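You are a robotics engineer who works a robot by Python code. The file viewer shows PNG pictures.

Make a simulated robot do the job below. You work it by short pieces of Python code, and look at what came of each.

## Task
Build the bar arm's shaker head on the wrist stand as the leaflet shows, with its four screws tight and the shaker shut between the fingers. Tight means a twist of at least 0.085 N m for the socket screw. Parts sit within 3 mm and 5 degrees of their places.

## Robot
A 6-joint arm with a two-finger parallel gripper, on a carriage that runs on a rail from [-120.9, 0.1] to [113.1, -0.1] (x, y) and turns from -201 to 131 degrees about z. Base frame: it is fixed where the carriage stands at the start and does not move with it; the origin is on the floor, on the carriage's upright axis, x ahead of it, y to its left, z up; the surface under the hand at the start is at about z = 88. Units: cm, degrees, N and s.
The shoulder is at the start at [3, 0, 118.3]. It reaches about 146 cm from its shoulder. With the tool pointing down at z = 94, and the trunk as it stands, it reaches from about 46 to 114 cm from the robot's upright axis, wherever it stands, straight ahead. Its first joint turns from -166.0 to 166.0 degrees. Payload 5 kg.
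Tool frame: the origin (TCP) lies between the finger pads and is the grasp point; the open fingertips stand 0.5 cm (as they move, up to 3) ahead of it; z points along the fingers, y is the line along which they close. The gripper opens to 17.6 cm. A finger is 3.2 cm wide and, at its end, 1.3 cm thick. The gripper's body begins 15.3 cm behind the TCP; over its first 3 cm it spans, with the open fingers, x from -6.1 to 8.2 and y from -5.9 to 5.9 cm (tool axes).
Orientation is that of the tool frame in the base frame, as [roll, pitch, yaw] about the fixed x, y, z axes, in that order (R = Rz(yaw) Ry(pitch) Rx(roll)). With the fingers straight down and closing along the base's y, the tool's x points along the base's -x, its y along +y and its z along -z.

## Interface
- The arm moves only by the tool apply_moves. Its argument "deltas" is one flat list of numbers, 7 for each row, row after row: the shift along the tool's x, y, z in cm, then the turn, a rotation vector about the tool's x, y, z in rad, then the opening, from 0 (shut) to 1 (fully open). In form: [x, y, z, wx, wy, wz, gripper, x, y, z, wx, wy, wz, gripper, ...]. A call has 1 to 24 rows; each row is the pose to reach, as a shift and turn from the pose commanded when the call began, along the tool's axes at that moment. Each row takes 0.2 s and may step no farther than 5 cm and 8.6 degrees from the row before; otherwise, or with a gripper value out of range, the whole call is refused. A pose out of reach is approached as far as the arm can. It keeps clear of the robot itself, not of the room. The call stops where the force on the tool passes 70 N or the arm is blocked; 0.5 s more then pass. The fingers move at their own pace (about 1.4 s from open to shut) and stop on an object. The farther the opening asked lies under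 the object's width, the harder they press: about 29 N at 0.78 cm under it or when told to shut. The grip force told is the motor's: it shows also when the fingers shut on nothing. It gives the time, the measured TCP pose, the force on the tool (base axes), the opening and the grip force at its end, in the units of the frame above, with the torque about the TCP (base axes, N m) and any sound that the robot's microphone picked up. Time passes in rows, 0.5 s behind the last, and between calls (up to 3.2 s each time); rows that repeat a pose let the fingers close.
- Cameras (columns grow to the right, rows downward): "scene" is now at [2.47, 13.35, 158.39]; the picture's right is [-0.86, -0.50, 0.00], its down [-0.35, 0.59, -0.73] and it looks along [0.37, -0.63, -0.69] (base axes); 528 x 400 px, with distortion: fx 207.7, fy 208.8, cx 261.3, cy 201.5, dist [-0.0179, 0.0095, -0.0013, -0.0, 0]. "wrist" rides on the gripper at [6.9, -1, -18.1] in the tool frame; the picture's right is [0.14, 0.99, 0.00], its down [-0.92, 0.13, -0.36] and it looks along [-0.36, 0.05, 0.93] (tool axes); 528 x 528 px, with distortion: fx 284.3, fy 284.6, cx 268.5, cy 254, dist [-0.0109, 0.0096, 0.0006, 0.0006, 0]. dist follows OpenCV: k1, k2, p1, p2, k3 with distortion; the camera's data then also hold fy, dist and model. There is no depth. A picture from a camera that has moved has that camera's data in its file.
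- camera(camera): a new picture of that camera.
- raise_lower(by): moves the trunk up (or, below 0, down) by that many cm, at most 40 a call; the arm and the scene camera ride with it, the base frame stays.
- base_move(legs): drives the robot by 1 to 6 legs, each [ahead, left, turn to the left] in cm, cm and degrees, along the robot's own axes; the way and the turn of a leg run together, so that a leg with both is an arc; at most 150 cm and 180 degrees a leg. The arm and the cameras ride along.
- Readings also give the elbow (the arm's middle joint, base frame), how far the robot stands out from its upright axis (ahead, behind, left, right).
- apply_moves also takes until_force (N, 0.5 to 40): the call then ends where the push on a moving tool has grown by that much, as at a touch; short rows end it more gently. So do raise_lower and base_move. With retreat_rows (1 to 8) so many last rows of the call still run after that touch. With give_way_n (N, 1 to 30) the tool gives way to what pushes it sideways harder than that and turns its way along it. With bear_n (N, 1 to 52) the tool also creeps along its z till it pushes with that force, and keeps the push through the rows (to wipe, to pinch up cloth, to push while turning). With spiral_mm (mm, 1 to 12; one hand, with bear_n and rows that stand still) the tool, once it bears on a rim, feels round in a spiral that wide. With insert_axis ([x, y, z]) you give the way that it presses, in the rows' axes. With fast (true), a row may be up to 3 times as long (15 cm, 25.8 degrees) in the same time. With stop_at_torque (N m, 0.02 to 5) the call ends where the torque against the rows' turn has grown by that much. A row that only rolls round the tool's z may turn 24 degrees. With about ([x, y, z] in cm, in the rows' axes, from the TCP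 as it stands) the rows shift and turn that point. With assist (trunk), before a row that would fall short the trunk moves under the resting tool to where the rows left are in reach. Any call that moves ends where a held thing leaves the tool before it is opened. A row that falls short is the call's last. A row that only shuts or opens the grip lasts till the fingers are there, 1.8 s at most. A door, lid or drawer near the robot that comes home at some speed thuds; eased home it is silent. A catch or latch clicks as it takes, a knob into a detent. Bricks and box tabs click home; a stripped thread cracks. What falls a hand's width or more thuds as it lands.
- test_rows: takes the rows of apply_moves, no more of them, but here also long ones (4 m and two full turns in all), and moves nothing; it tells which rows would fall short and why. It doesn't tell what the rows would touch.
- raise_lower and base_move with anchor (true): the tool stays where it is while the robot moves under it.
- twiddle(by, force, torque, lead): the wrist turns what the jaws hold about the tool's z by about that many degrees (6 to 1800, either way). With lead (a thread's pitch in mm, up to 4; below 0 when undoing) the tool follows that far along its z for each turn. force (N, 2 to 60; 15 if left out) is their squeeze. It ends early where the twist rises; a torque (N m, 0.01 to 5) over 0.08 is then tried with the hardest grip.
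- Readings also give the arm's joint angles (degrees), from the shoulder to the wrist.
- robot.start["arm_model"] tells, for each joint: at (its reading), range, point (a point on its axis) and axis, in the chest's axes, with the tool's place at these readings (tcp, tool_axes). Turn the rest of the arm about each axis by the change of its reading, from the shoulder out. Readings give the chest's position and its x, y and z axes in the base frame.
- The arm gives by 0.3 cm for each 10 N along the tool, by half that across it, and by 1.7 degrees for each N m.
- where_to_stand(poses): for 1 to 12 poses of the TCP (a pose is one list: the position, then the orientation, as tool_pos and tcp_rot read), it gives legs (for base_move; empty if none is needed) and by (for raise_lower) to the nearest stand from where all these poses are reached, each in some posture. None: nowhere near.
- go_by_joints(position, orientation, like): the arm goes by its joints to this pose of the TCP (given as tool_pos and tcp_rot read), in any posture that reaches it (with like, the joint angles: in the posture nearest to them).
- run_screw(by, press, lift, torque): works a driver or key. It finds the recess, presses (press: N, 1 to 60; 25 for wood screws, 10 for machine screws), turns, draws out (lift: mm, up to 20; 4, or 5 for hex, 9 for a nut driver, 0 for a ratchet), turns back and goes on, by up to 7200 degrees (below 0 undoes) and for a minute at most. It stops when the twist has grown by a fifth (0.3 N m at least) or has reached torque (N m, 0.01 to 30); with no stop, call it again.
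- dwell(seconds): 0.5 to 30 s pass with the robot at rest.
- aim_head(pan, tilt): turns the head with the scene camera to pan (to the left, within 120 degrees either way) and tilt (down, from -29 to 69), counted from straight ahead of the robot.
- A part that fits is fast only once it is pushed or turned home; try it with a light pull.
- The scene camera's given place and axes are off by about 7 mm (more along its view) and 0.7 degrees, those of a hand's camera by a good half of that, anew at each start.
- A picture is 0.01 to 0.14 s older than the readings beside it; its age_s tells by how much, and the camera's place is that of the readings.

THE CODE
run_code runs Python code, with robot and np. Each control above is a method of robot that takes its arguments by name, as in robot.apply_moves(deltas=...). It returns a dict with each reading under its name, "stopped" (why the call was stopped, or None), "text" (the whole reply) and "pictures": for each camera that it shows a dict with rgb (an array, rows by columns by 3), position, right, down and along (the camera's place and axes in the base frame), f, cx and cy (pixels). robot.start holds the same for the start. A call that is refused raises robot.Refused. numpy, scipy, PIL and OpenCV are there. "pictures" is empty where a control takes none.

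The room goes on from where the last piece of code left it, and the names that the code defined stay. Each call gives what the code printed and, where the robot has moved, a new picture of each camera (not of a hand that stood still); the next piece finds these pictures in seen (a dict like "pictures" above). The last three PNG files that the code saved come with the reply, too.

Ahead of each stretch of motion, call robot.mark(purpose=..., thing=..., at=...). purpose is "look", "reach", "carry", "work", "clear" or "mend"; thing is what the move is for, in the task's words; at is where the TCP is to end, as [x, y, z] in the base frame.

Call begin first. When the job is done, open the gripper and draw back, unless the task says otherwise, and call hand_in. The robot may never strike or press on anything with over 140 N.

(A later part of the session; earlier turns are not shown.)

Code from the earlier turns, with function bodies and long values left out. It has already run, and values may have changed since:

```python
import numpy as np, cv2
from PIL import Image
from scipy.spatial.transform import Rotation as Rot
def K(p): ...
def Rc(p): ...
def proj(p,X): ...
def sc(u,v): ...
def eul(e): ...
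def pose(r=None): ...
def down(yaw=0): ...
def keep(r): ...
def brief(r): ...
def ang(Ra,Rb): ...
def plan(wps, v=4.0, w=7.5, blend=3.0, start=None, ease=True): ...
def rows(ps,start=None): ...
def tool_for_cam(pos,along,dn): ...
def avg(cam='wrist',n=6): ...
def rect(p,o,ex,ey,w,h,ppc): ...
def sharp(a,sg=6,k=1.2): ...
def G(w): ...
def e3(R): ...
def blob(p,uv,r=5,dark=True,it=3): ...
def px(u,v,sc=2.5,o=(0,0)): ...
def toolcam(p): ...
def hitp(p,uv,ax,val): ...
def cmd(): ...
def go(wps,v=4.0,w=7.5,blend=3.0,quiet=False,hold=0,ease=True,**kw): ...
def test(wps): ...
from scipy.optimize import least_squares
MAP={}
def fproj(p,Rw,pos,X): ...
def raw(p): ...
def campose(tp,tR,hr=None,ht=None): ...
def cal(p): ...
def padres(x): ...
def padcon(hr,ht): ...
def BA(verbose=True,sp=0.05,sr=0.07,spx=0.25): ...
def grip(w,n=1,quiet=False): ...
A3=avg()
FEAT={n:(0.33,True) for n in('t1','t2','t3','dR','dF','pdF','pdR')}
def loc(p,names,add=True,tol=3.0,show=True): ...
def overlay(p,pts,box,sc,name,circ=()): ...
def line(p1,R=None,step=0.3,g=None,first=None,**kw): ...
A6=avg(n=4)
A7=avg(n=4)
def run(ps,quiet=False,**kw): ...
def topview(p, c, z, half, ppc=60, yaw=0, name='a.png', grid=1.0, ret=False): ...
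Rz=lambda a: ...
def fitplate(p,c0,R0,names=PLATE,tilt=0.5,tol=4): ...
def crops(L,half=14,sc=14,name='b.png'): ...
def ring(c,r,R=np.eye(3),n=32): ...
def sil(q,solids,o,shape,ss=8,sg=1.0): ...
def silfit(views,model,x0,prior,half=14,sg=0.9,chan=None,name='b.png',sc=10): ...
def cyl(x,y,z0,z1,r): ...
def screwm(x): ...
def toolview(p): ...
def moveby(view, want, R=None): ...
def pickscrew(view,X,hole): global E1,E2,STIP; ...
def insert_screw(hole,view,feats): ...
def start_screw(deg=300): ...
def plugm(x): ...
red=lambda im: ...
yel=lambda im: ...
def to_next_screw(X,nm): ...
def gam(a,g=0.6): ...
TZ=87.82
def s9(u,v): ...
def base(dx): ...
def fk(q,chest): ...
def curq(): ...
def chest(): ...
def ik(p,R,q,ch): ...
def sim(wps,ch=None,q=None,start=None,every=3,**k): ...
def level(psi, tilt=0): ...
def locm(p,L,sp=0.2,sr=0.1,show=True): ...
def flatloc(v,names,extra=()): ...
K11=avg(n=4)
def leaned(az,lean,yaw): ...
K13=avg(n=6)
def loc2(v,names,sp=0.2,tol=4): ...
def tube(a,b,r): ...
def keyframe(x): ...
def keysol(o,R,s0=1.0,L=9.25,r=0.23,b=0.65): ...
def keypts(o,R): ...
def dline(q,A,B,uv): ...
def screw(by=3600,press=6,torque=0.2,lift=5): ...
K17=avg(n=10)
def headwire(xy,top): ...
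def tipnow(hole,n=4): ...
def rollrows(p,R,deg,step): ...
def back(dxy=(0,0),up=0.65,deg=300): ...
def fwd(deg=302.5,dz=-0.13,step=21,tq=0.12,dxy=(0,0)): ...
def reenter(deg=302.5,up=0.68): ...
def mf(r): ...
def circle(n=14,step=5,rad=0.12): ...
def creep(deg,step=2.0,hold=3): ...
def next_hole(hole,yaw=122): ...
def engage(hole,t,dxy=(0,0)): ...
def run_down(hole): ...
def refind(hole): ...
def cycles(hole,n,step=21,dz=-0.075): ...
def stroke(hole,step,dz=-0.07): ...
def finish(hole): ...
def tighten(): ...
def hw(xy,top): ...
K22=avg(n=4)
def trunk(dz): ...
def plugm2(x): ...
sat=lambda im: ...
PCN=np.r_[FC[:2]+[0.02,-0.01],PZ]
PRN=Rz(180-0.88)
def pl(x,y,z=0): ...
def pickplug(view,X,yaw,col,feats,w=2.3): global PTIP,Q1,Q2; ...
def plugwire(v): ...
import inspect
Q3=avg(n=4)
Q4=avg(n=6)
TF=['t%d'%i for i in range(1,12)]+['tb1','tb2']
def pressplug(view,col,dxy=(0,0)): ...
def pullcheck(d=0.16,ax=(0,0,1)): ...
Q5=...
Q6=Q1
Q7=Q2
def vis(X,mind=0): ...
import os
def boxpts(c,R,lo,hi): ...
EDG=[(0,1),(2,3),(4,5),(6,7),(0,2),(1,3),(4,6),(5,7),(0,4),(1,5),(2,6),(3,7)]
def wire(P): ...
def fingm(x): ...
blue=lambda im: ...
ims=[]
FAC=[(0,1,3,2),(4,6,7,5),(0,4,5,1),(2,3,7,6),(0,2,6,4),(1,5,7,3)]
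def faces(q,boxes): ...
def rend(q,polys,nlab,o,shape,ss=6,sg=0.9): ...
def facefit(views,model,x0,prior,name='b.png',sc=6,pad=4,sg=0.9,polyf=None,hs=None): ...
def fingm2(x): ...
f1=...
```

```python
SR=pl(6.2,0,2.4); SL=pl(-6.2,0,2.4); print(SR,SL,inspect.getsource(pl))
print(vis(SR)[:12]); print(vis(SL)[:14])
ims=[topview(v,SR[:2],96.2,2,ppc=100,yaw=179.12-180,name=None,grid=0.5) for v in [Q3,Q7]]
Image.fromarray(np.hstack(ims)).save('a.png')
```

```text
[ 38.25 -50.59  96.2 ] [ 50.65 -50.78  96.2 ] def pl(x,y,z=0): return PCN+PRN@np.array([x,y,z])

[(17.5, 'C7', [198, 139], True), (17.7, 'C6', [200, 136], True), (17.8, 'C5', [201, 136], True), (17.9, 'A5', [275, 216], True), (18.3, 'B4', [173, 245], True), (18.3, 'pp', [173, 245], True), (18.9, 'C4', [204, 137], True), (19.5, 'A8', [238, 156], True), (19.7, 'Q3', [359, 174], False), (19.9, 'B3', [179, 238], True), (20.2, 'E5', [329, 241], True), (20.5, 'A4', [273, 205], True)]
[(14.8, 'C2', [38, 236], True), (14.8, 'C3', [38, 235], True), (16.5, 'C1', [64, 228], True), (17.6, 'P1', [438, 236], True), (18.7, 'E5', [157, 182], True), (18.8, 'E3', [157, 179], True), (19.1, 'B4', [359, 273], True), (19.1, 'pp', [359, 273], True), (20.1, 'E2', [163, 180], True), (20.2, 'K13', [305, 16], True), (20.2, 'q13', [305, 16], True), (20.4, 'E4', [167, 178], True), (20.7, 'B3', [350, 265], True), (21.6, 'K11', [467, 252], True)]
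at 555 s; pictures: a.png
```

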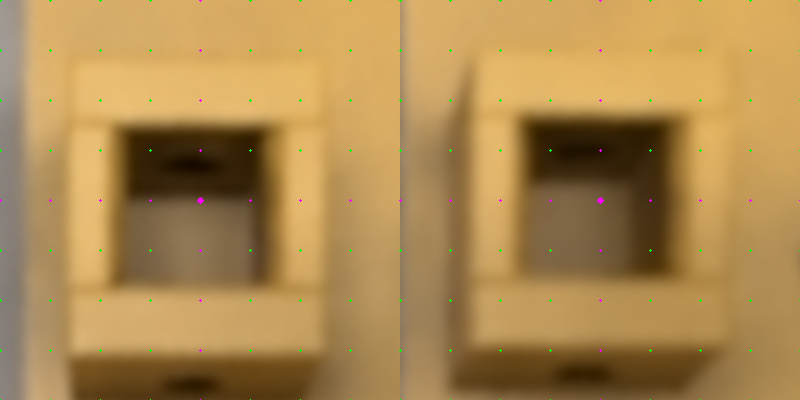

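```python
def fingm3(x): return [fingm2(np.r_[x[:3],7.0,1.4,1.5,4.0,0.8,1.2])[0]]
f1=facefit([A7,Q4,K13],fingm3,[88.85,-52.7,87.0],[1,1,5],name=None,pad=2); print(f1)
f2=facefit([Q4,K22,K11,K17],fingm3,[93.85,-54.3,83.0],[1,1,5],name='b1.png',pad=2); print(f2)
def fgrip(f,d=5.2): return np.r_[f[:2]-d*np.array([np.cos(np.radians(f[2])),np.sin(np.radians(f[2]))]),TZ+0.2+2.98]
g1,g2=fgrip(f1),fgrip(f2); print(g1,g2)
p,R=cmd()
for g,f,S in [(g1,f1,SL),(g2,f2,SR)]:
    print('---')
    q=sim([(p+[0,0,4.2],down(0),0),(g+[0,0,7],down(f[2]),0),(g,down(f[2]),0)],every=5,v=3.5)
    q=sim([(g+[0,0,5],down(f[2]),0),(np.r_[S[:2]+[0,2.43],106],level(-90.88),0),(np.r_[S[:2]+[0,2.43],99],level(-90.88),0)],q=q,start=(g,down(f[2])),every=3,v=3.5,w=6)
```

```text
[ 88.83 -52.74  87.44]
[ 93.84 -54.3   82.97]
[ 88.6  -57.93  91.  ] [ 93.21 -59.46  91.  ]
---
0 [ 41.2 -56.4 100.7] [ 54.  39. 114.  -0.  27. -54.] step 2 
5 [ 55.3 -56.8 101.6] [ 46.  44. 101.   0.  36. -72.] step 4 
10 [ 71.8 -57.4  99.8] [ 39.  53.  80.   0.  47. -95.] step 5 
15 [ 87.7 -57.9  97.5] [  33.   66.   51.    0.   63. -120.] step 6 
18 [ 88.6 -57.9  91. ] [  33.   71.   49.    0.   60. -121.] step 1 
max step 6.596090564475006
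0 [ 88.6 -57.9  92.9] [  33.   70.   49.    0.   61. -121.] step 1 
3 [ 83.4 -56.6  97.4] [  31.   59.   71.  -15.   46. -108.] step 9 
6 [ 76.  -54.7  99.3] [ 26.  52.  92. -52.  35. -71.] step 15 
9 [ 68.5 -52.9 101.3] [ 22.  49. 108. -88.  44. -31.] step 11 
12 [ 61.  -51.  103.3] [  18.   52.  120. -103.   63.   -8.] step 7 
15 [ 53.6 -49.1 105.2] [  16.   58.  129. -106.   85.    7.] step 7 
18 [ 50.6 -48.3 100.4] [  16.   68.  128. -105.   94.   15.] step 3 
19 [ 50.6 -48.3  99. ] [  16.   69.  127. -105.   94.   16.] step 1 
max step 15.169685538015074
---
0 [ 41.2 -56.4 100.8] [ 54.  39. 114.  -0.  27. -54.] step 2 
5 [ 55.7 -57.2 101.7] [ 46.  44. 100.   0.  36. -69.] step 4 
10 [ 72.5 -58.2 100. ] [ 39.  54.  78.   0.  48. -89.] step 5 
15 [ 89.4 -59.2  98.4] [  33.   69.   44.    0.   67. -110.] step 9 
19 [ 93.2 -59.5  91. ] [  32.   78.   30.    0.   71. -115.] step 1 
max step 9.767528835812897
0 [ 93.2 -59.5  92.8] [  32.   77.   30.    0.   72. -115.] step 1 
3 [ 86.7 -58.1  97.2] [  31.   63.   61.  -12.   52. -107.] step 12 
6 [ 77.  -56.1  98.9] [ 28.  53.  87. -43.  36. -78.] step 13 
9 [ 67.4 -54.2 100.7] [ 25.  48. 107. -82.  39. -37.] step 13 
12 [ 57.8 -52.2 102.4] [  22.   49.  122. -104.   55.   -9.] step 8 
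15 [ 48.2 -50.2 104.2] [  20.   54.  135. -111.   77.   10.] step 7 
18 [ 39.1 -48.3 105.3] [  21.   66.  143. -108.   99.   27.] step 7 
21 [ 38.2 -48.2  99. ] [  21.   73.  140. -107.  101.   32.] step 1 
max step 14.342641653328876
at 555 s; pictures: b1.png
```

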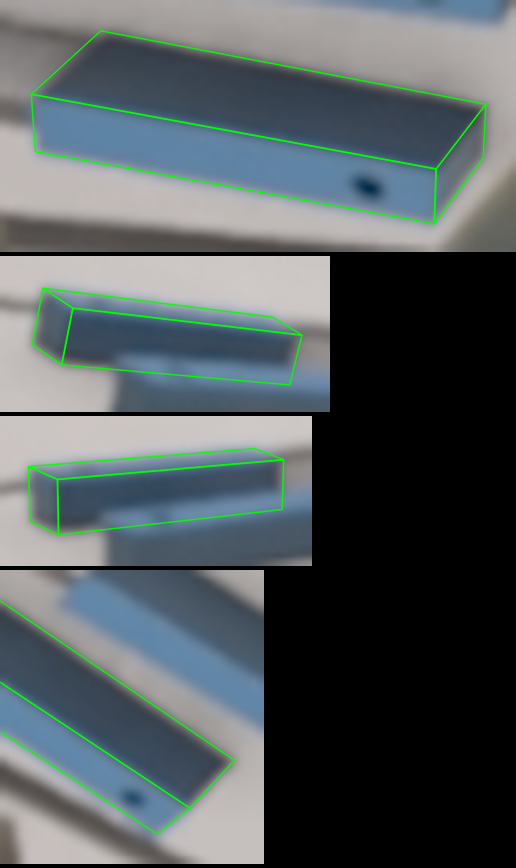

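```python
robot.mark(purpose='clear',thing='red plug',at=[41.4,-56.2,102])
p,R=cmd(); r=run([(p+[0,0,-0.2],R,G(2.6))],quiet=True)
robot.mark(purpose='reach',thing='first finger',at=g1.round(1).tolist())
r=go([(p+[0,0,4.4],down(0),G(2.6)),(np.array([56,-56.8,102.5]),down(25),G(2.6)),(g1+[0,0,6],down(f1[2]),G(2.6)),(g1+[0,0,2.6],down(f1[2]),G(2.6))],v=3.5,blend=1.5)
F1=avg(n=6); print(loc2(F1,TF,sp=0.2,tol=4))
def showw(v,boxes,box,sc,name='a.png',g=True,extra=[]):
    w=dict(v); 
    if g: w['rgb']=gam(v['rgb'])
    overlay(w,[],box,sc,name,[e for P in boxes for e in wire(P)]+extra)
full=lambda f: fingm2(np.r_[f[:3],7.0,1.4,1.5,4.0,0.8,1.2])
showw(F1,full(f1)+full(f2),(170,120,370,370),5)
```

```text
{'time': 559.8, 'stopped': None, 'tool_pos': [88.72, -57.84, 93.42], 'tcp_rot': [-180.0, 0.0, -92.6], 'ft_force': [0.0, -0.1, 0.5], 'moment': [-0.01, -0.01, 0.01], 'width': 2.56, 'gripper_force': 0.0, 'joint angles': [33.0, 69.3, 0.0, 48.9, 0.0, 61.8, -120.5]}
  > joints allow a turn about the tool's z of: [290.0, -50.0]
['t1', 't2', 't3', 't4', 't5', 't6', 't9', 't10']
fit [ 88.6  -57.93  93.45] d [-0.08 -0.1   0.06] [ 0.03 -0.01 -0.06] [0.06 0.07 0.49 0.04 0.12 0.05 2.25 0.58]
(array([ 88.6 , -57.93,  93.45]), array([[-0.05, -1.  , -0.  ],
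       [-1.  ,  0.05,  0.  ],
       [-0.  ,  0.  , -1.  ]]))
at 560 s; pictures: scene, wrist, a.png
```

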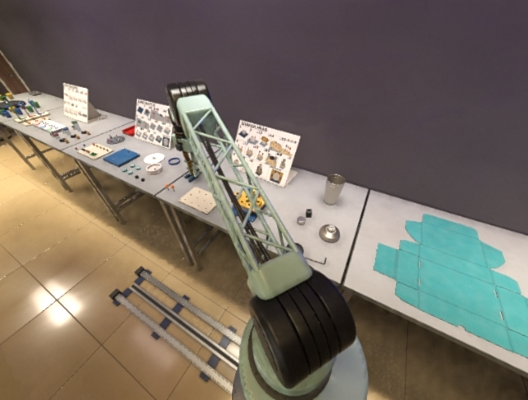

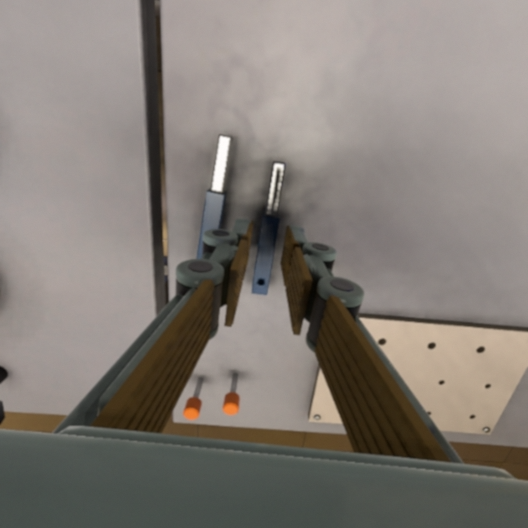

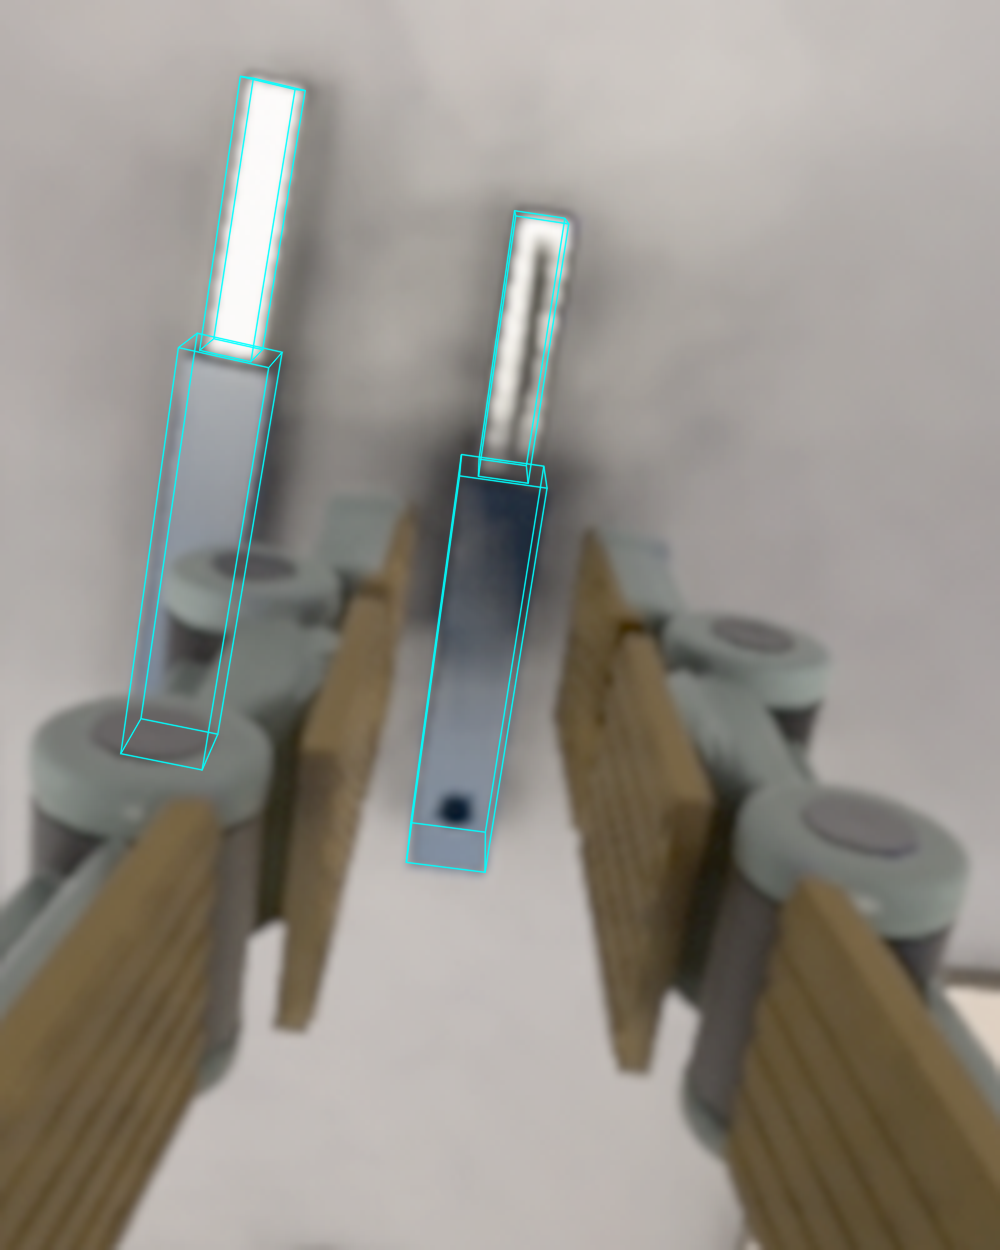

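```python
tg=moveby(F1,g1)
r=line(tg,step=0.6,until_force=6)
r=grip(0.9,quiet=True); r=grip(0)
F2=avg(n=6); tp,tR=loc2(F2,['t1','t2','t3','t4','t5','t6','t10'],sp=0.2,tol=2)
showw(F2,full(f1)+full(f2),(170,120,370,370),5)
```

```text
{'time': 561.2, 'stopped': None, 'tool_pos': [88.59, -57.84, 91.01], 'tcp_rot': [-180.0, 0.0, -92.6], 'ft_force': [0.5, 0.3, -0.8], 'moment': [0.02, 0.01, 0.02], 'width': 2.56, 'gripper_force': 0.0, 'joint angles': [33.0, 70.6, 0.0, 49.1, 0.0, 60.3, -120.5]}
  > joints allow a turn about the tool's z of: [290.0, -50.0]
{'time': 562.3, 'stopped': None, 'tool_pos': [88.58, -57.83, 91.0], 'tcp_rot': [-179.9, 0.0, -92.6], 'ft_force': [0.3, -0.9, 0.6], 'moment': [0.01, 0.0, -0.02], 'width': 1.41, 'gripper_force': 28.2, 'joint angles': [33.0, 70.6, 0.0, 49.1, 0.0, 60.3, -120.5]}
  > mean force: [-0.04, 0.16, 0.08]
  > joints allow a turn about the tool's z of: [290.0, -50.0]
['t1', 't2', 't3', 't4', 't5']
fit [ 88.6  -57.9   91.04] d [ 0.01 -0.07  0.02] [-0.03 -0.02 -0.02] [0.13 0.11 0.06 0.1  0.09]
at 562 s; pictures: scene, wrist, a.png
```

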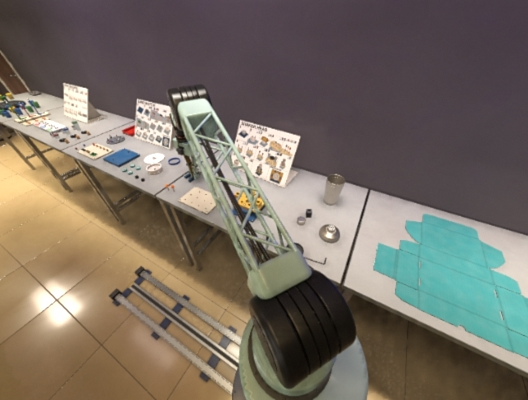

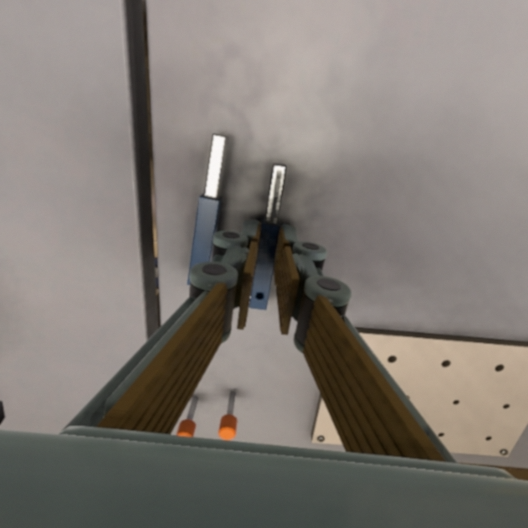

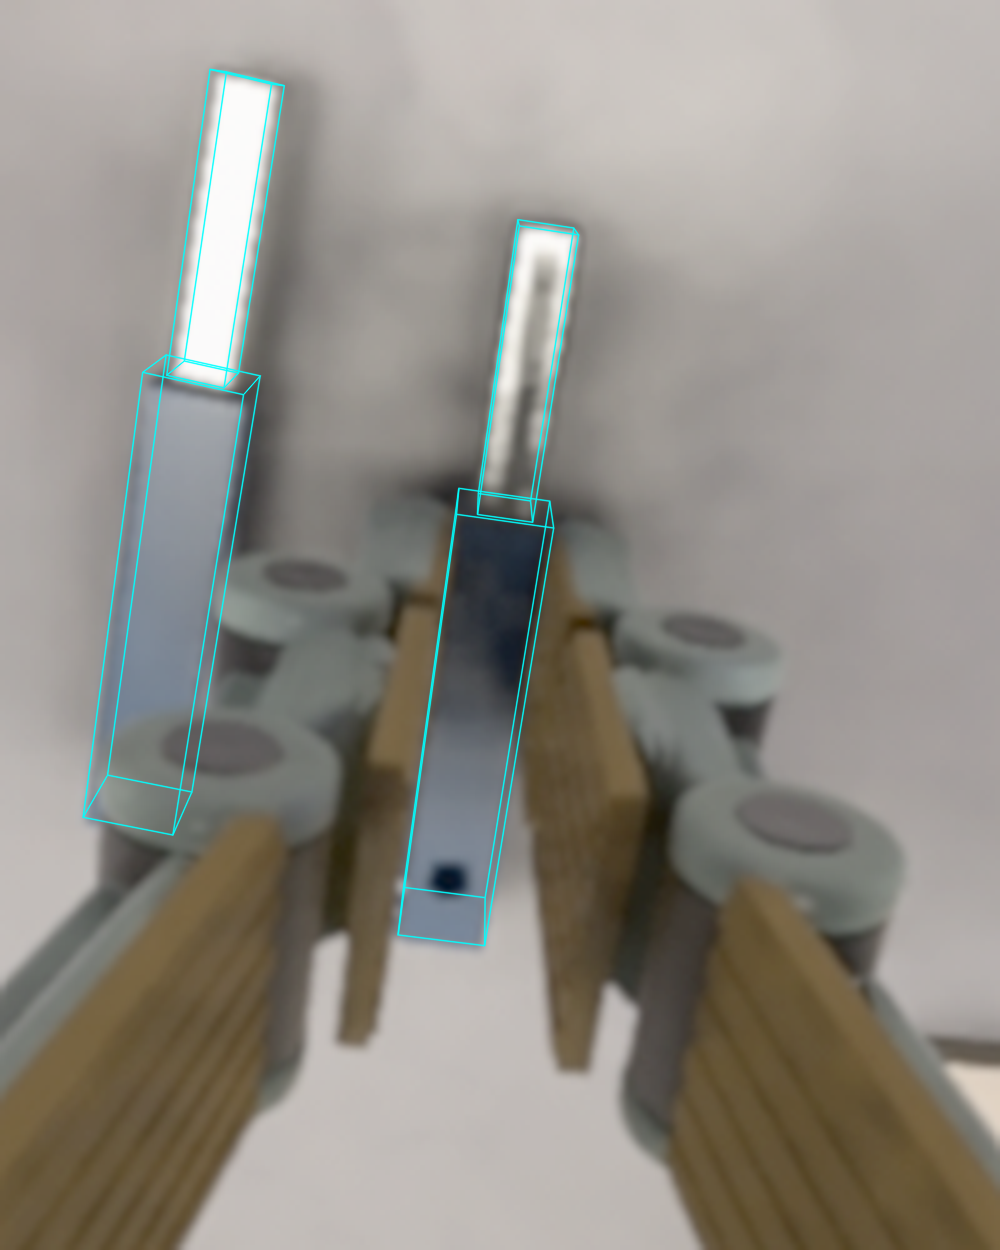

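```python
def inhand(f,view):
    tp,tR=view['fit']; return tR.T@(np.array([f[0],f[1],TZ+0.75])-tp), tR.T@Rz(f[2])
FE,FR=inhand(f1,F2); print(FE,FR.round(3)); FE[1]=0
RL=level(-90.88); print(RL.round(3))
tgt=SL+[0,0,0.8]-RL@FE; print(tgt)
robot.mark(purpose='carry',thing='first finger',at=[float(tgt[0]),float(tgt[1]),99.0])
p,R=cmd()
r=go([(p+[0,0,5.5],R,0),(tgt+[1.0,0,4.0],RL,0),(tgt,RL,0)],v=3.2,w=5.5,blend=2.0)
F3=avg(n=8)
def sockbox(S): return [boxpts(S,PRN,[-1.27,-1.5,-2.4],[1.27,1.5,0]),boxpts(S,PRN,[-0.75,-0.8,-0.001],[0.75,0.8,0])]
def heldf(v,FE,FR):
    tp,tR=v.get('fit') or raw(v); c=tp+tR@FE; R=tR@FR
    return [boxpts(c,R,[-7,-.7,-.75],[0,.7,.75]),boxpts(c,R,[-11,-.4,-.6],[-7,.4,.6])]
showw(F3,sockbox(SL)+sockbox(SR)+heldf(F3,FE,FR),(200,140,460,430),4)
```

```text
[-5.17  0.02  2.47] [[-1.  0. -0.]
 [ 0.  1. -0.]
 [ 0. -0. -1.]]
[[-0.   -1.   -0.01]
 [-0.    0.01 -1.  ]
 [ 1.    0.   -0.  ]]
[ 50.68 -48.31 102.17]
{'time': 566.9, 'stopped': None, 'tool_pos': [50.86, -48.12, 102.07], 'tcp_rot': [16.3, -89.5, 72.6], 'ft_force': [-0.5, -0.5, -0.3], 'moment': [-0.06, 0.01, -0.01], 'width': 1.41, 'gripper_force': 28.5, 'joint angles': [15.9, 66.1, 0.0, 128.8, -104.4, 94.3, 14.2]}
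  > joints allow a turn about the tool's z of: [150.0, -180.0]
at 567 s; pictures: scene, wrist, a.png
```

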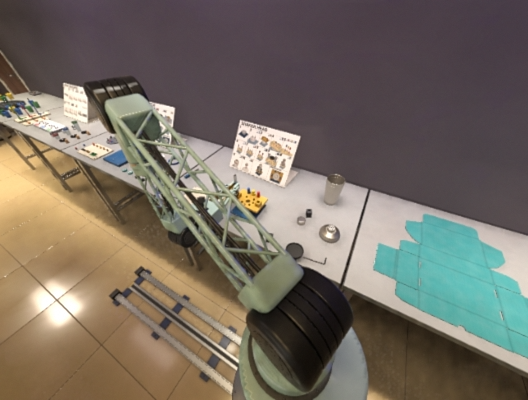

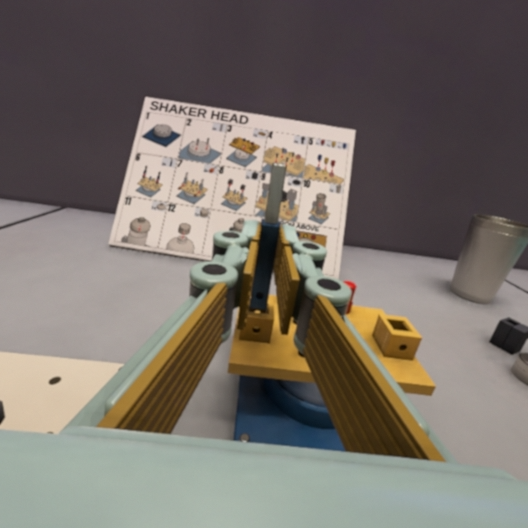

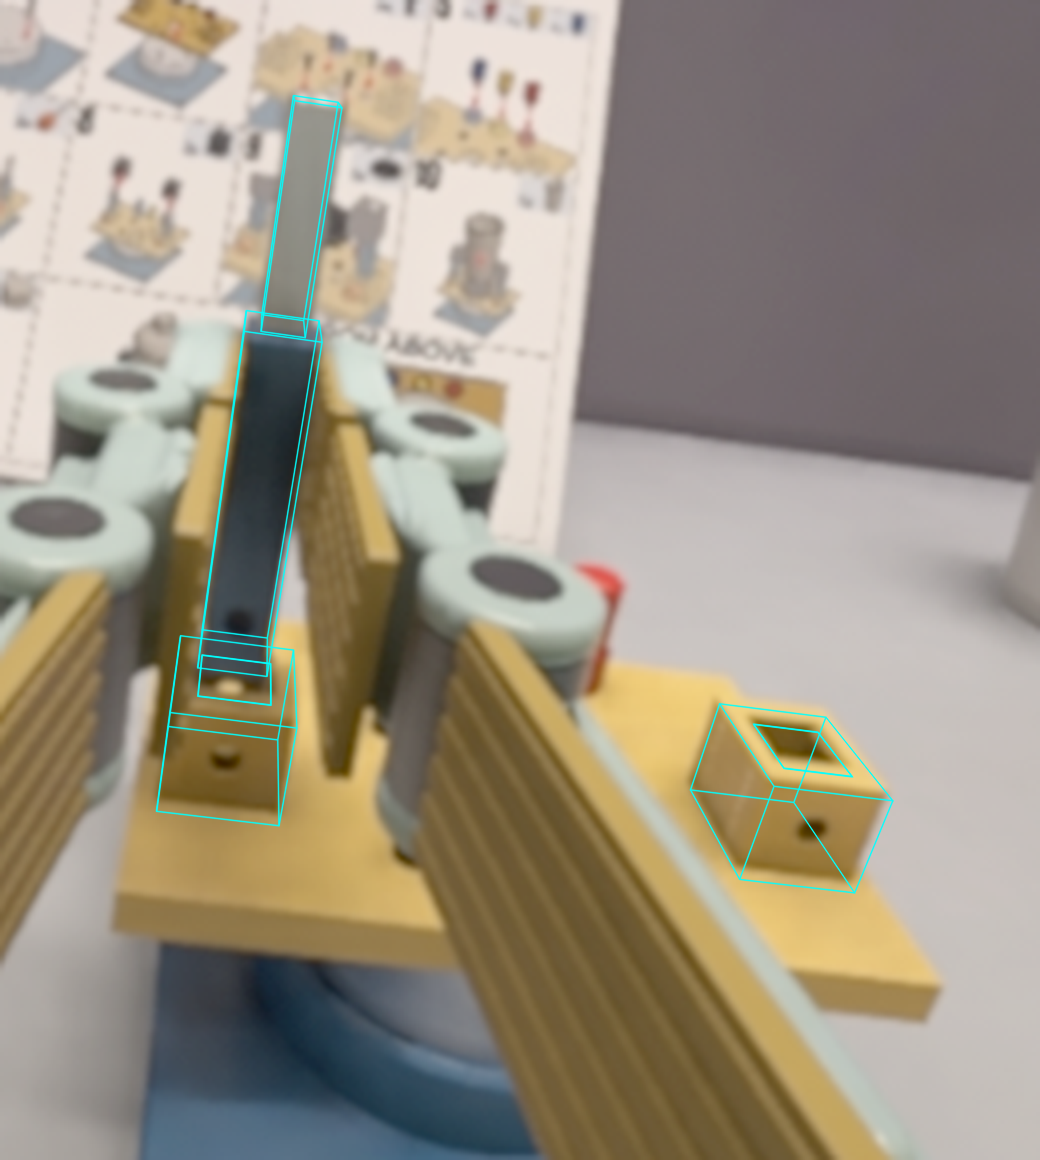

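```python
MAP['cL']=pl(-6.2,-1.5,1.2); MAP['cR']=pl(6.2,-1.5,1.2); FEAT['cL']=(0.3,True); FEAT['cR']=(0.3,True)
MAP['pFL']=pl(-8,-4.25,0); MAP['pFR']=pl(8,-4.25,0); MAP['pBR']=pl(8,6.85,0); MAP['pFLb']=pl(-8,-4.25,-1); MAP['pFRb']=pl(8,-4.25,-1)
F3.pop('fit',None)
names=['cL','cR','pFL','pFR','pBR','t1','b3','hFL']
print([proj(cal(F3),MAP[n])[0].round(1) for n in names])
ims=[]
for n in names:
    uv=proj(cal(F3),MAP[n])[0]; o=uv.round().astype(int)-14
    I=np.array(Image.fromarray(gam(F3['rgb'][o[1]:o[1]+28,o[0]:o[0]+28])).resize((336,336),Image.LANCZOS)); c=((uv-o+.5)*12-.5).round().astype(int)
    cv2.drawMarker(I,(int(c[0]),int(c[1])),(255,0,0),cv2.MARKER_CROSS,14,1); ims.append(I)
Image.fromarray(np.vstack([np.hstack(ims[:4]),np.hstack(ims[4:])])).save('a.png')
```

```text
[array([255.9, 332.1]), array([403.3, 349.7]), array([228., 366.]), array([437.2, 389.4]), array([382. , 310.2]), array([ 53.3, 383.4]), array([243.9, 442.1]), array([304.2, 353.1])]
at 567 s; pictures: a.png
```

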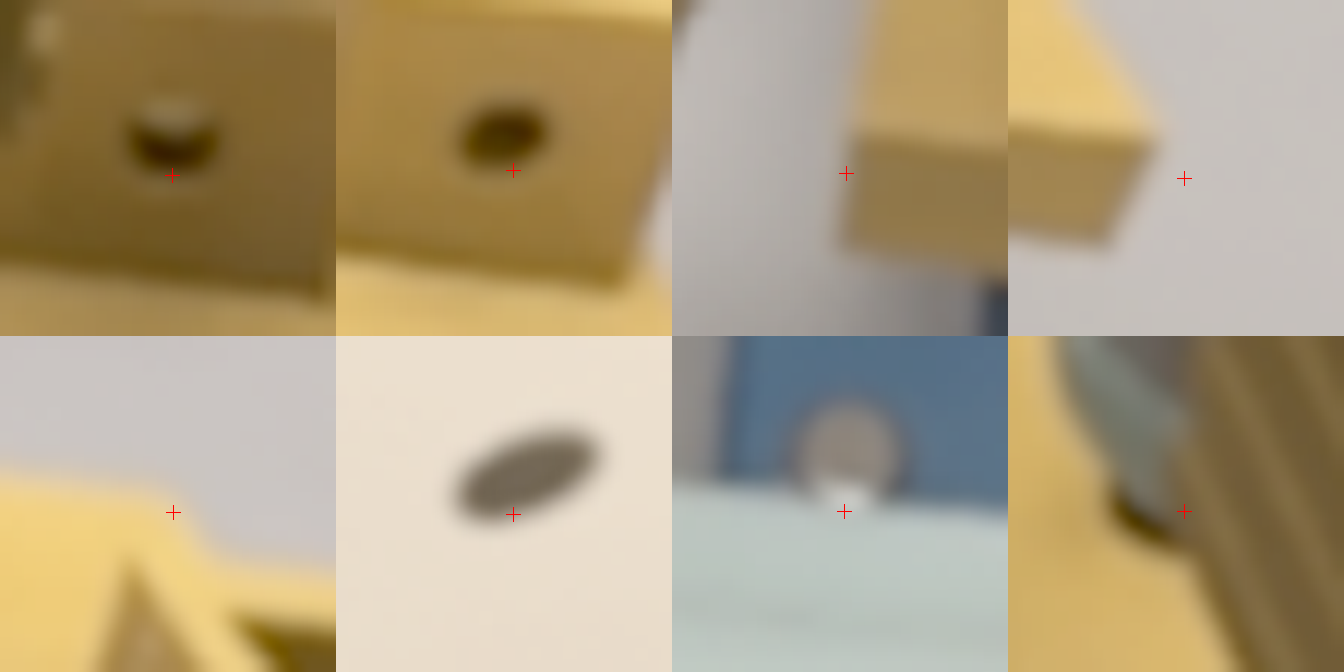

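```python
offs={'cL':(0.1,-3.1),'cR':(-0.75,-2.9),'pFL':(0.75,-3.4),'pFR':(-2.0,-3.25),'pBR':(0.25,-1.5),'t1':(1.2,-3.2),'b3':(0.4,-4.8)}
F3.pop('fit',None); Lq=[(n,proj(cal(F3),MAP[n])[0]+np.array(o)) for n,o in offs.items()]
tp,tR=locm(F3,Lq,sp=0.4,sr=0.15)
print('end',tp+tR@FE,'SL',SL); Rp=tR@FR; print(Rp.round(4), np.degrees(Rot.from_matrix(tR@RL.T).as_rotvec()))
showw(F3,sockbox(SL)+sockbox(SR)+heldf(F3,FE,FR)+[boxpts(PCN,PRN,[-8,-4.25,-1],[8,6.85,0])],(220,270,445,405),6)
```

```text
fit [ 50.86 -47.86 101.97] d [ 0.02  0.22 -0.12] [-0.06  0.11 -0.06] [0.29 0.15 0.22 0.79 0.93 0.2  0.77]
end [ 50.79 -50.38  96.82] SL [ 50.65 -50.78  96.2 ]
[[-0.01 -1.    0.02]
 [-0.01  0.02  1.  ]
 [-1.    0.01 -0.01]] [-0.54  0.26 -0.28]
at 567 s; pictures: a.png
```

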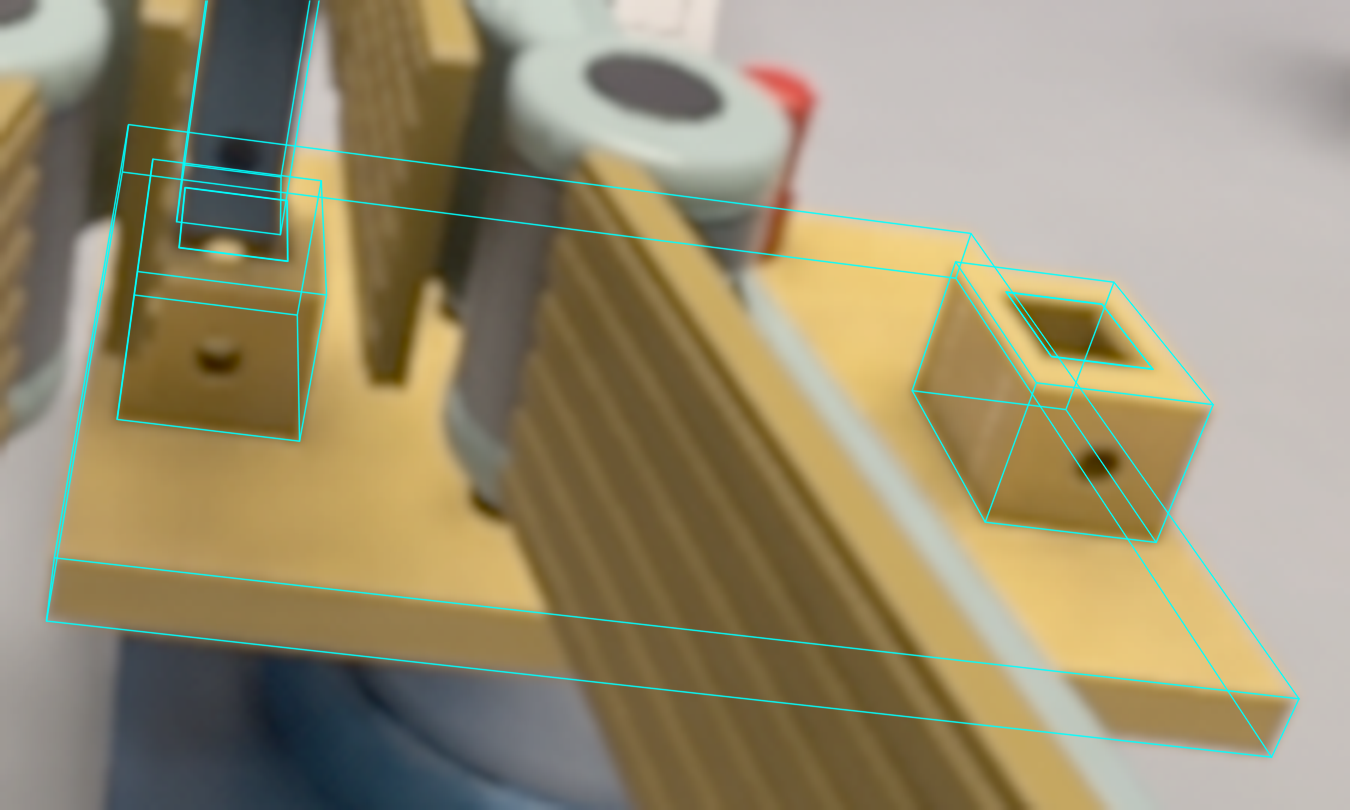

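```python
def servo(view,Rw,ptool,want):
    tp,tR=view['fit']; p,R=cmd()
    return p+(np.array(want)-Rw@ptool-tp), Rw@tR.T@R
pc,Rc_=servo(F3,RL,FE,SL+[0,0,0.3])
r=go([(pc,Rc_,0)],v=0.5,w=2)
F4=avg(n=8)
def transfer(v0,v1):  # carry the fit's offset of v0 over to v1
    a,Ra=raw(v0); b,Rb=raw(v1); tp,tR=v0['fit']; v1['fit']=(b+tp-a,tR@Ra.T@Rb); return v1['fit']
def track(v0,v1,names,half=9,search=4):
    # find in v1 the patches that lie round the features in v0
    L=[]; q0=cal(v0); q1=cal(v1)
    for n in names:
        X=MAP[n] if isinstance(n,str) else n
        u0=proj(q0,X)[0]; u1=proj(q1,X)[0]
        if min(u0.min(),u1.min())<half+search+1 or max(u0.max(),u1.max())>526-half-search: continue
        S=4; gx,gy=np.meshgrid(np.arange(-half*S,half*S+1)/S,np.arange(-half*S,half*S+1)/S); H=half+search; hx,hy=np.meshgrid(np.arange(-H*S,H*S+1)/S,np.arange(-H*S,H*S+1)/S)
        T=cv2.remap(v0['rgb'],(gx+u0[0]).astype(np.float32),(gy+u0[1]).astype(np.float32),cv2.INTER_CUBIC); I=cv2.remap(v1['rgb'],(hx+u1[0]).astype(np.float32),(hy+u1[1]).astype(np.float32),cv2.INTER_CUBIC)
        C=cv2.matchTemplate(I,T,cv2.TM_CCOEFF_NORMED); j,i=np.unravel_index(C.argmax(),C.shape)
        if 0<i<C.shape[1]-1 and 0<j<C.shape[0]-1 and C.max()>0.9:
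            di=(C[j,i-1]-C[j,i+1])/(2*(C[j,i-1]-2*C[j,i]+C[j,i+1])); dj=(C[j-1,i]-C[j+1,i])/(2*(C[j-1,i]-2*C[j,i]+C[j+1,i]))
            L.append((n,u1+np.array([i+di,j+dj])/S-search))
    print([n if isinstance(n,str) else '.' for n,u in L]); return L
transfer(F3,F4); print(F4['fit'][0])
Lq=track(F3,F4,['cL','cR','pFL','pFR','pBR','t1','pFLb','pFRb'],half=7); tp,tR=locm(F4,Lq,sp=0.4,sr=0.15)
print('end',tp+tR@FE,'SL',SL,np.degrees(Rot.from_matrix(tR@RL.T).as_rotvec()))
showw(F4,sockbox(SL)+heldf(F4,FE,FR),(225,280,295,355),12)
```

```text
{'time': 567.7, 'stopped': None, 'tool_pos': [50.63, -48.59, 101.86], 'tcp_rot': [-173.6, -89.8, -97.4], 'ft_force': [-0.5, 0.0, -1.2], 'moment': [0.01, 0.0, 0.02], 'width': 1.41, 'gripper_force': 28.8, 'joint angles': [16.4, 66.0, 0.0, 128.9, -105.1, 93.6, 14.4]}
  > joints allow a turn about the tool's z of: [150.0, -180.0]
[ 50.65 -48.26 101.7 ]
['cR', 'pFL', 'pFR', 'pBR', 't1', 'pFLb', 'pFRb']
fit [ 50.66 -48.28 101.67] d [ 0.02  0.2  -0.16] [-0.11  0.11 -0.14] [0.1  0.05 0.12 0.11 0.06 0.02 0.16]
end [ 50.6  -50.73  96.49] SL [ 50.65 -50.78  96.2 ] [ 0.24  0.06 -0.27]
at 568 s; pictures: scene, wrist, a.png
```

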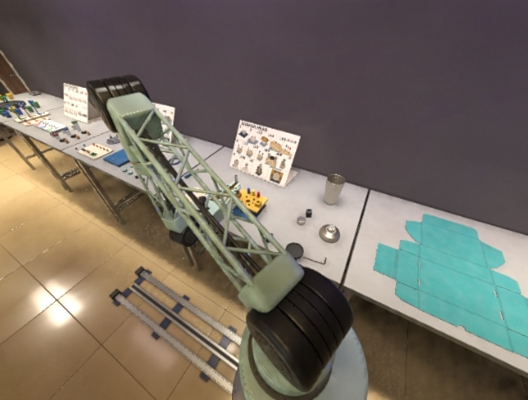

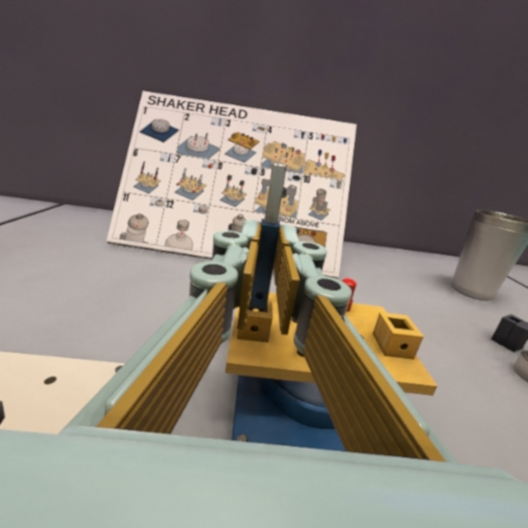

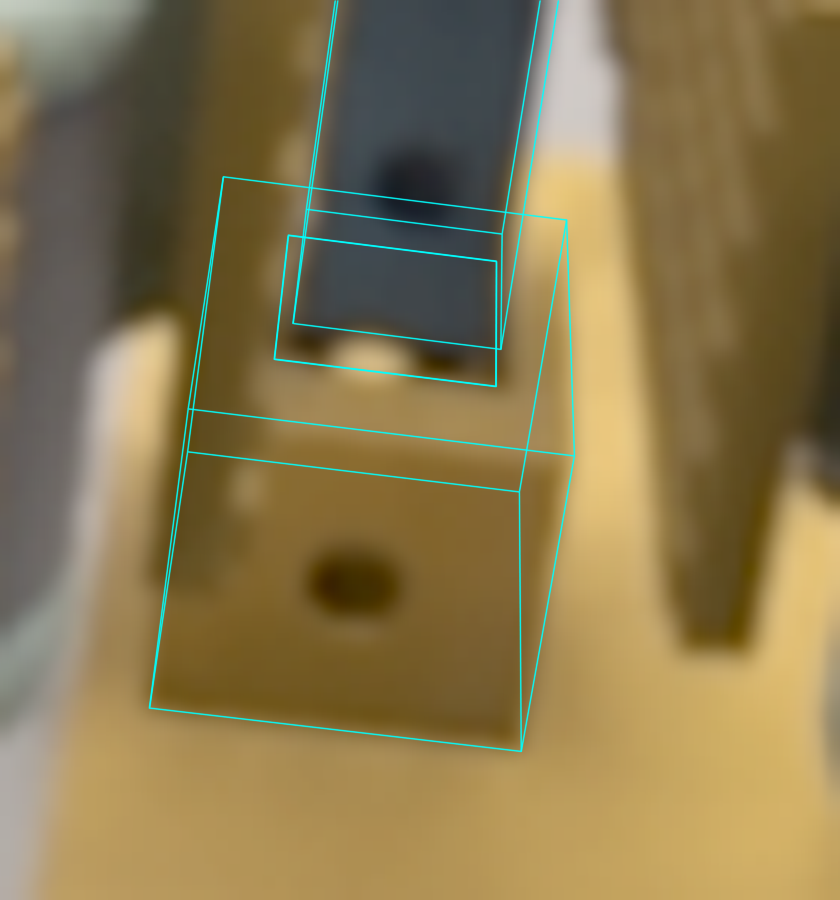

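```python
robot.mark(purpose='work',thing='first finger',at=[50.66,-48.3,99.0])
p,R=cmd(); p0=pose()[0]
r=line(p+[0.03,-0.05,-3.2],step=0.2,first=p+[0.03,-0.05,-0.1],until_force=7)
print(pose()[0]-p0)
F5=avg(n=6); transfer(F4,F5); tp,tR=locm(F5,track(F4,F5,['cR','pFL','pFR','pBR','t1','pFLb','pFRb'],half=7),sp=0.4,sr=0.15); print('end',tp+tR@FE)
showw(F5,sockbox(SL)+heldf(F5,FE,FR),(215,150,315,355),5)
```

```text
{'time': 571.6, 'stopped': "stopped in row 17: the force on the tool changed by as much as was asked; the commanded pose now lies on the row's line, as far along as the tool got", 'tool_pos': [50.78, -48.56, 99.31], 'tcp_rot': [151.9, -89.8, -62.6], 'ft_force': [-1.4, 2.8, 0.9], 'moment': [0.04, 0.03, 0.02], 'width': 1.41, 'gripper_force': 28.6, 'joint angles': [16.5, 68.6, 0.0, 127.5, -105.3, 94.1, 15.4]}
  > joints allow a turn about the tool's z of: [150.0, -180.0]
  > stopped in row 17: the force on the tool changed by as much as was asked; the commanded pose now lies on the row's line, as far along as the tool got
[ 0.15  0.03 -2.55]
['cR', 'pFR', 't1', 'pFRb']
fit [ 50.71 -48.32  99.03] d [-0.04  0.17 -0.21] [ 0.   -0.01 -0.02] [0.05 0.14 0.01 0.09]
end [ 50.67 -50.77  93.85]
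at 572 s; pictures: scene, wrist, a.png
```

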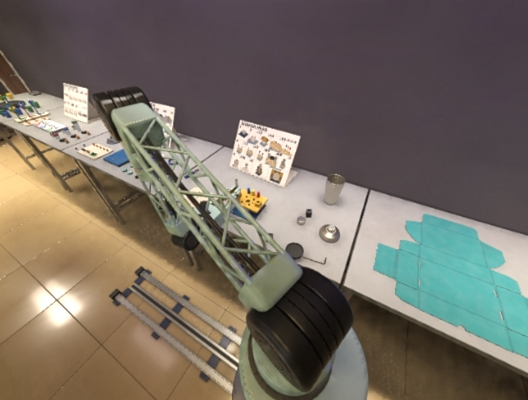

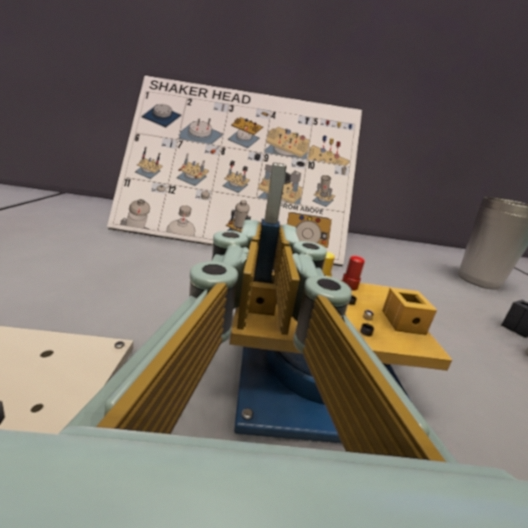

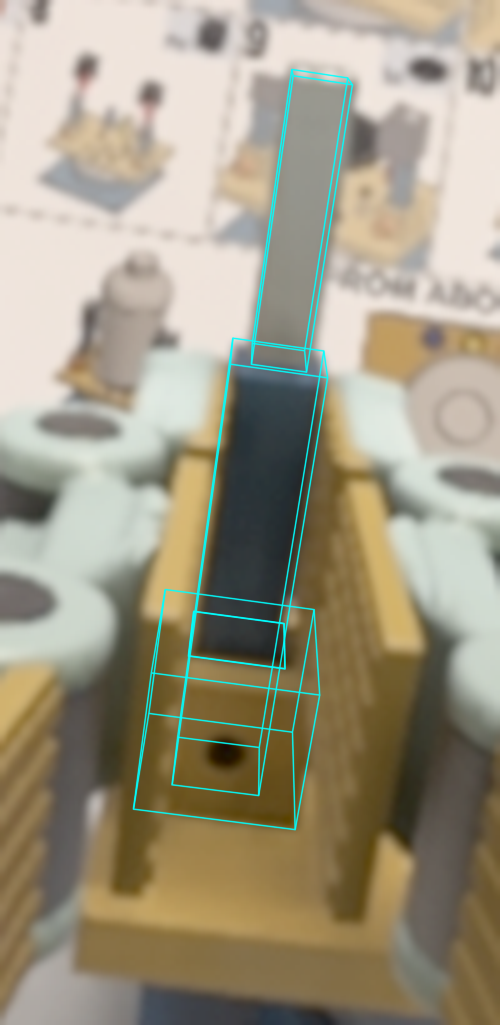

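```python
OFFL=(cmd()[0]-F5['fit'][0], cmd()[1]@F5['fit'][1].T); print(OFFL[0])
robot.mark(purpose='clear',thing='first finger',at=[50.7,-44.5,99.3])
p,R=cmd(); r=run([(p,R,G(2.7))],quiet=True)
robot.mark(purpose='reach',thing='second finger',at=g2.round(1).tolist())
r=go([(p+[0,4.2,0.2],R,G(2.7)),(p+[6,4.0,2.0],R,G(2.7)),(g2+[0,0,6.5],down(f2[2]),G(2.7)),(g2+[0,0,2.6],down(f2[2]),G(2.7))],v=3.3,w=6,blend=1.5)
F6=avg(n=6); print(loc2(F6,['t1','t2','t3','t4','t5','t6','t7','t8','t10','t11'],sp=0.2,tol=4))
showw(F6,full(f2),(170,120,370,370),5)
```

```text
[-0.17 -0.48  0.28]
{'time': 576.9, 'stopped': None, 'tool_pos': [93.18, -59.47, 93.4], 'tcp_rot': [179.6, -0.1, -97.2], 'ft_force': [0.9, -0.2, -0.4], 'moment': [0.02, -0.02, 0.0], 'width': 2.69, 'gripper_force': 0.0, 'joint angles': [32.3, 77.4, 0.0, 29.6, -0.2, 73.3, -115.2]}
  > joints allow a turn about the tool's z of: [280.0, -50.0]
['t2', 't3', 't4', 't7', 't10', 't11']
fit [ 93.16 -59.49  93.44] d [ 0.02 -0.03  0.  ] [-0.01 -0.03 -0.01] [0.09 0.01 0.02 0.07 0.11 0.17]
(array([ 93.16, -59.49,  93.44]), array([[-0.13, -0.99, -0.01],
       [-0.99,  0.13, -0.  ],
       [ 0.  ,  0.01, -1.  ]]))
at 577 s; pictures: scene, wrist, a.png
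```

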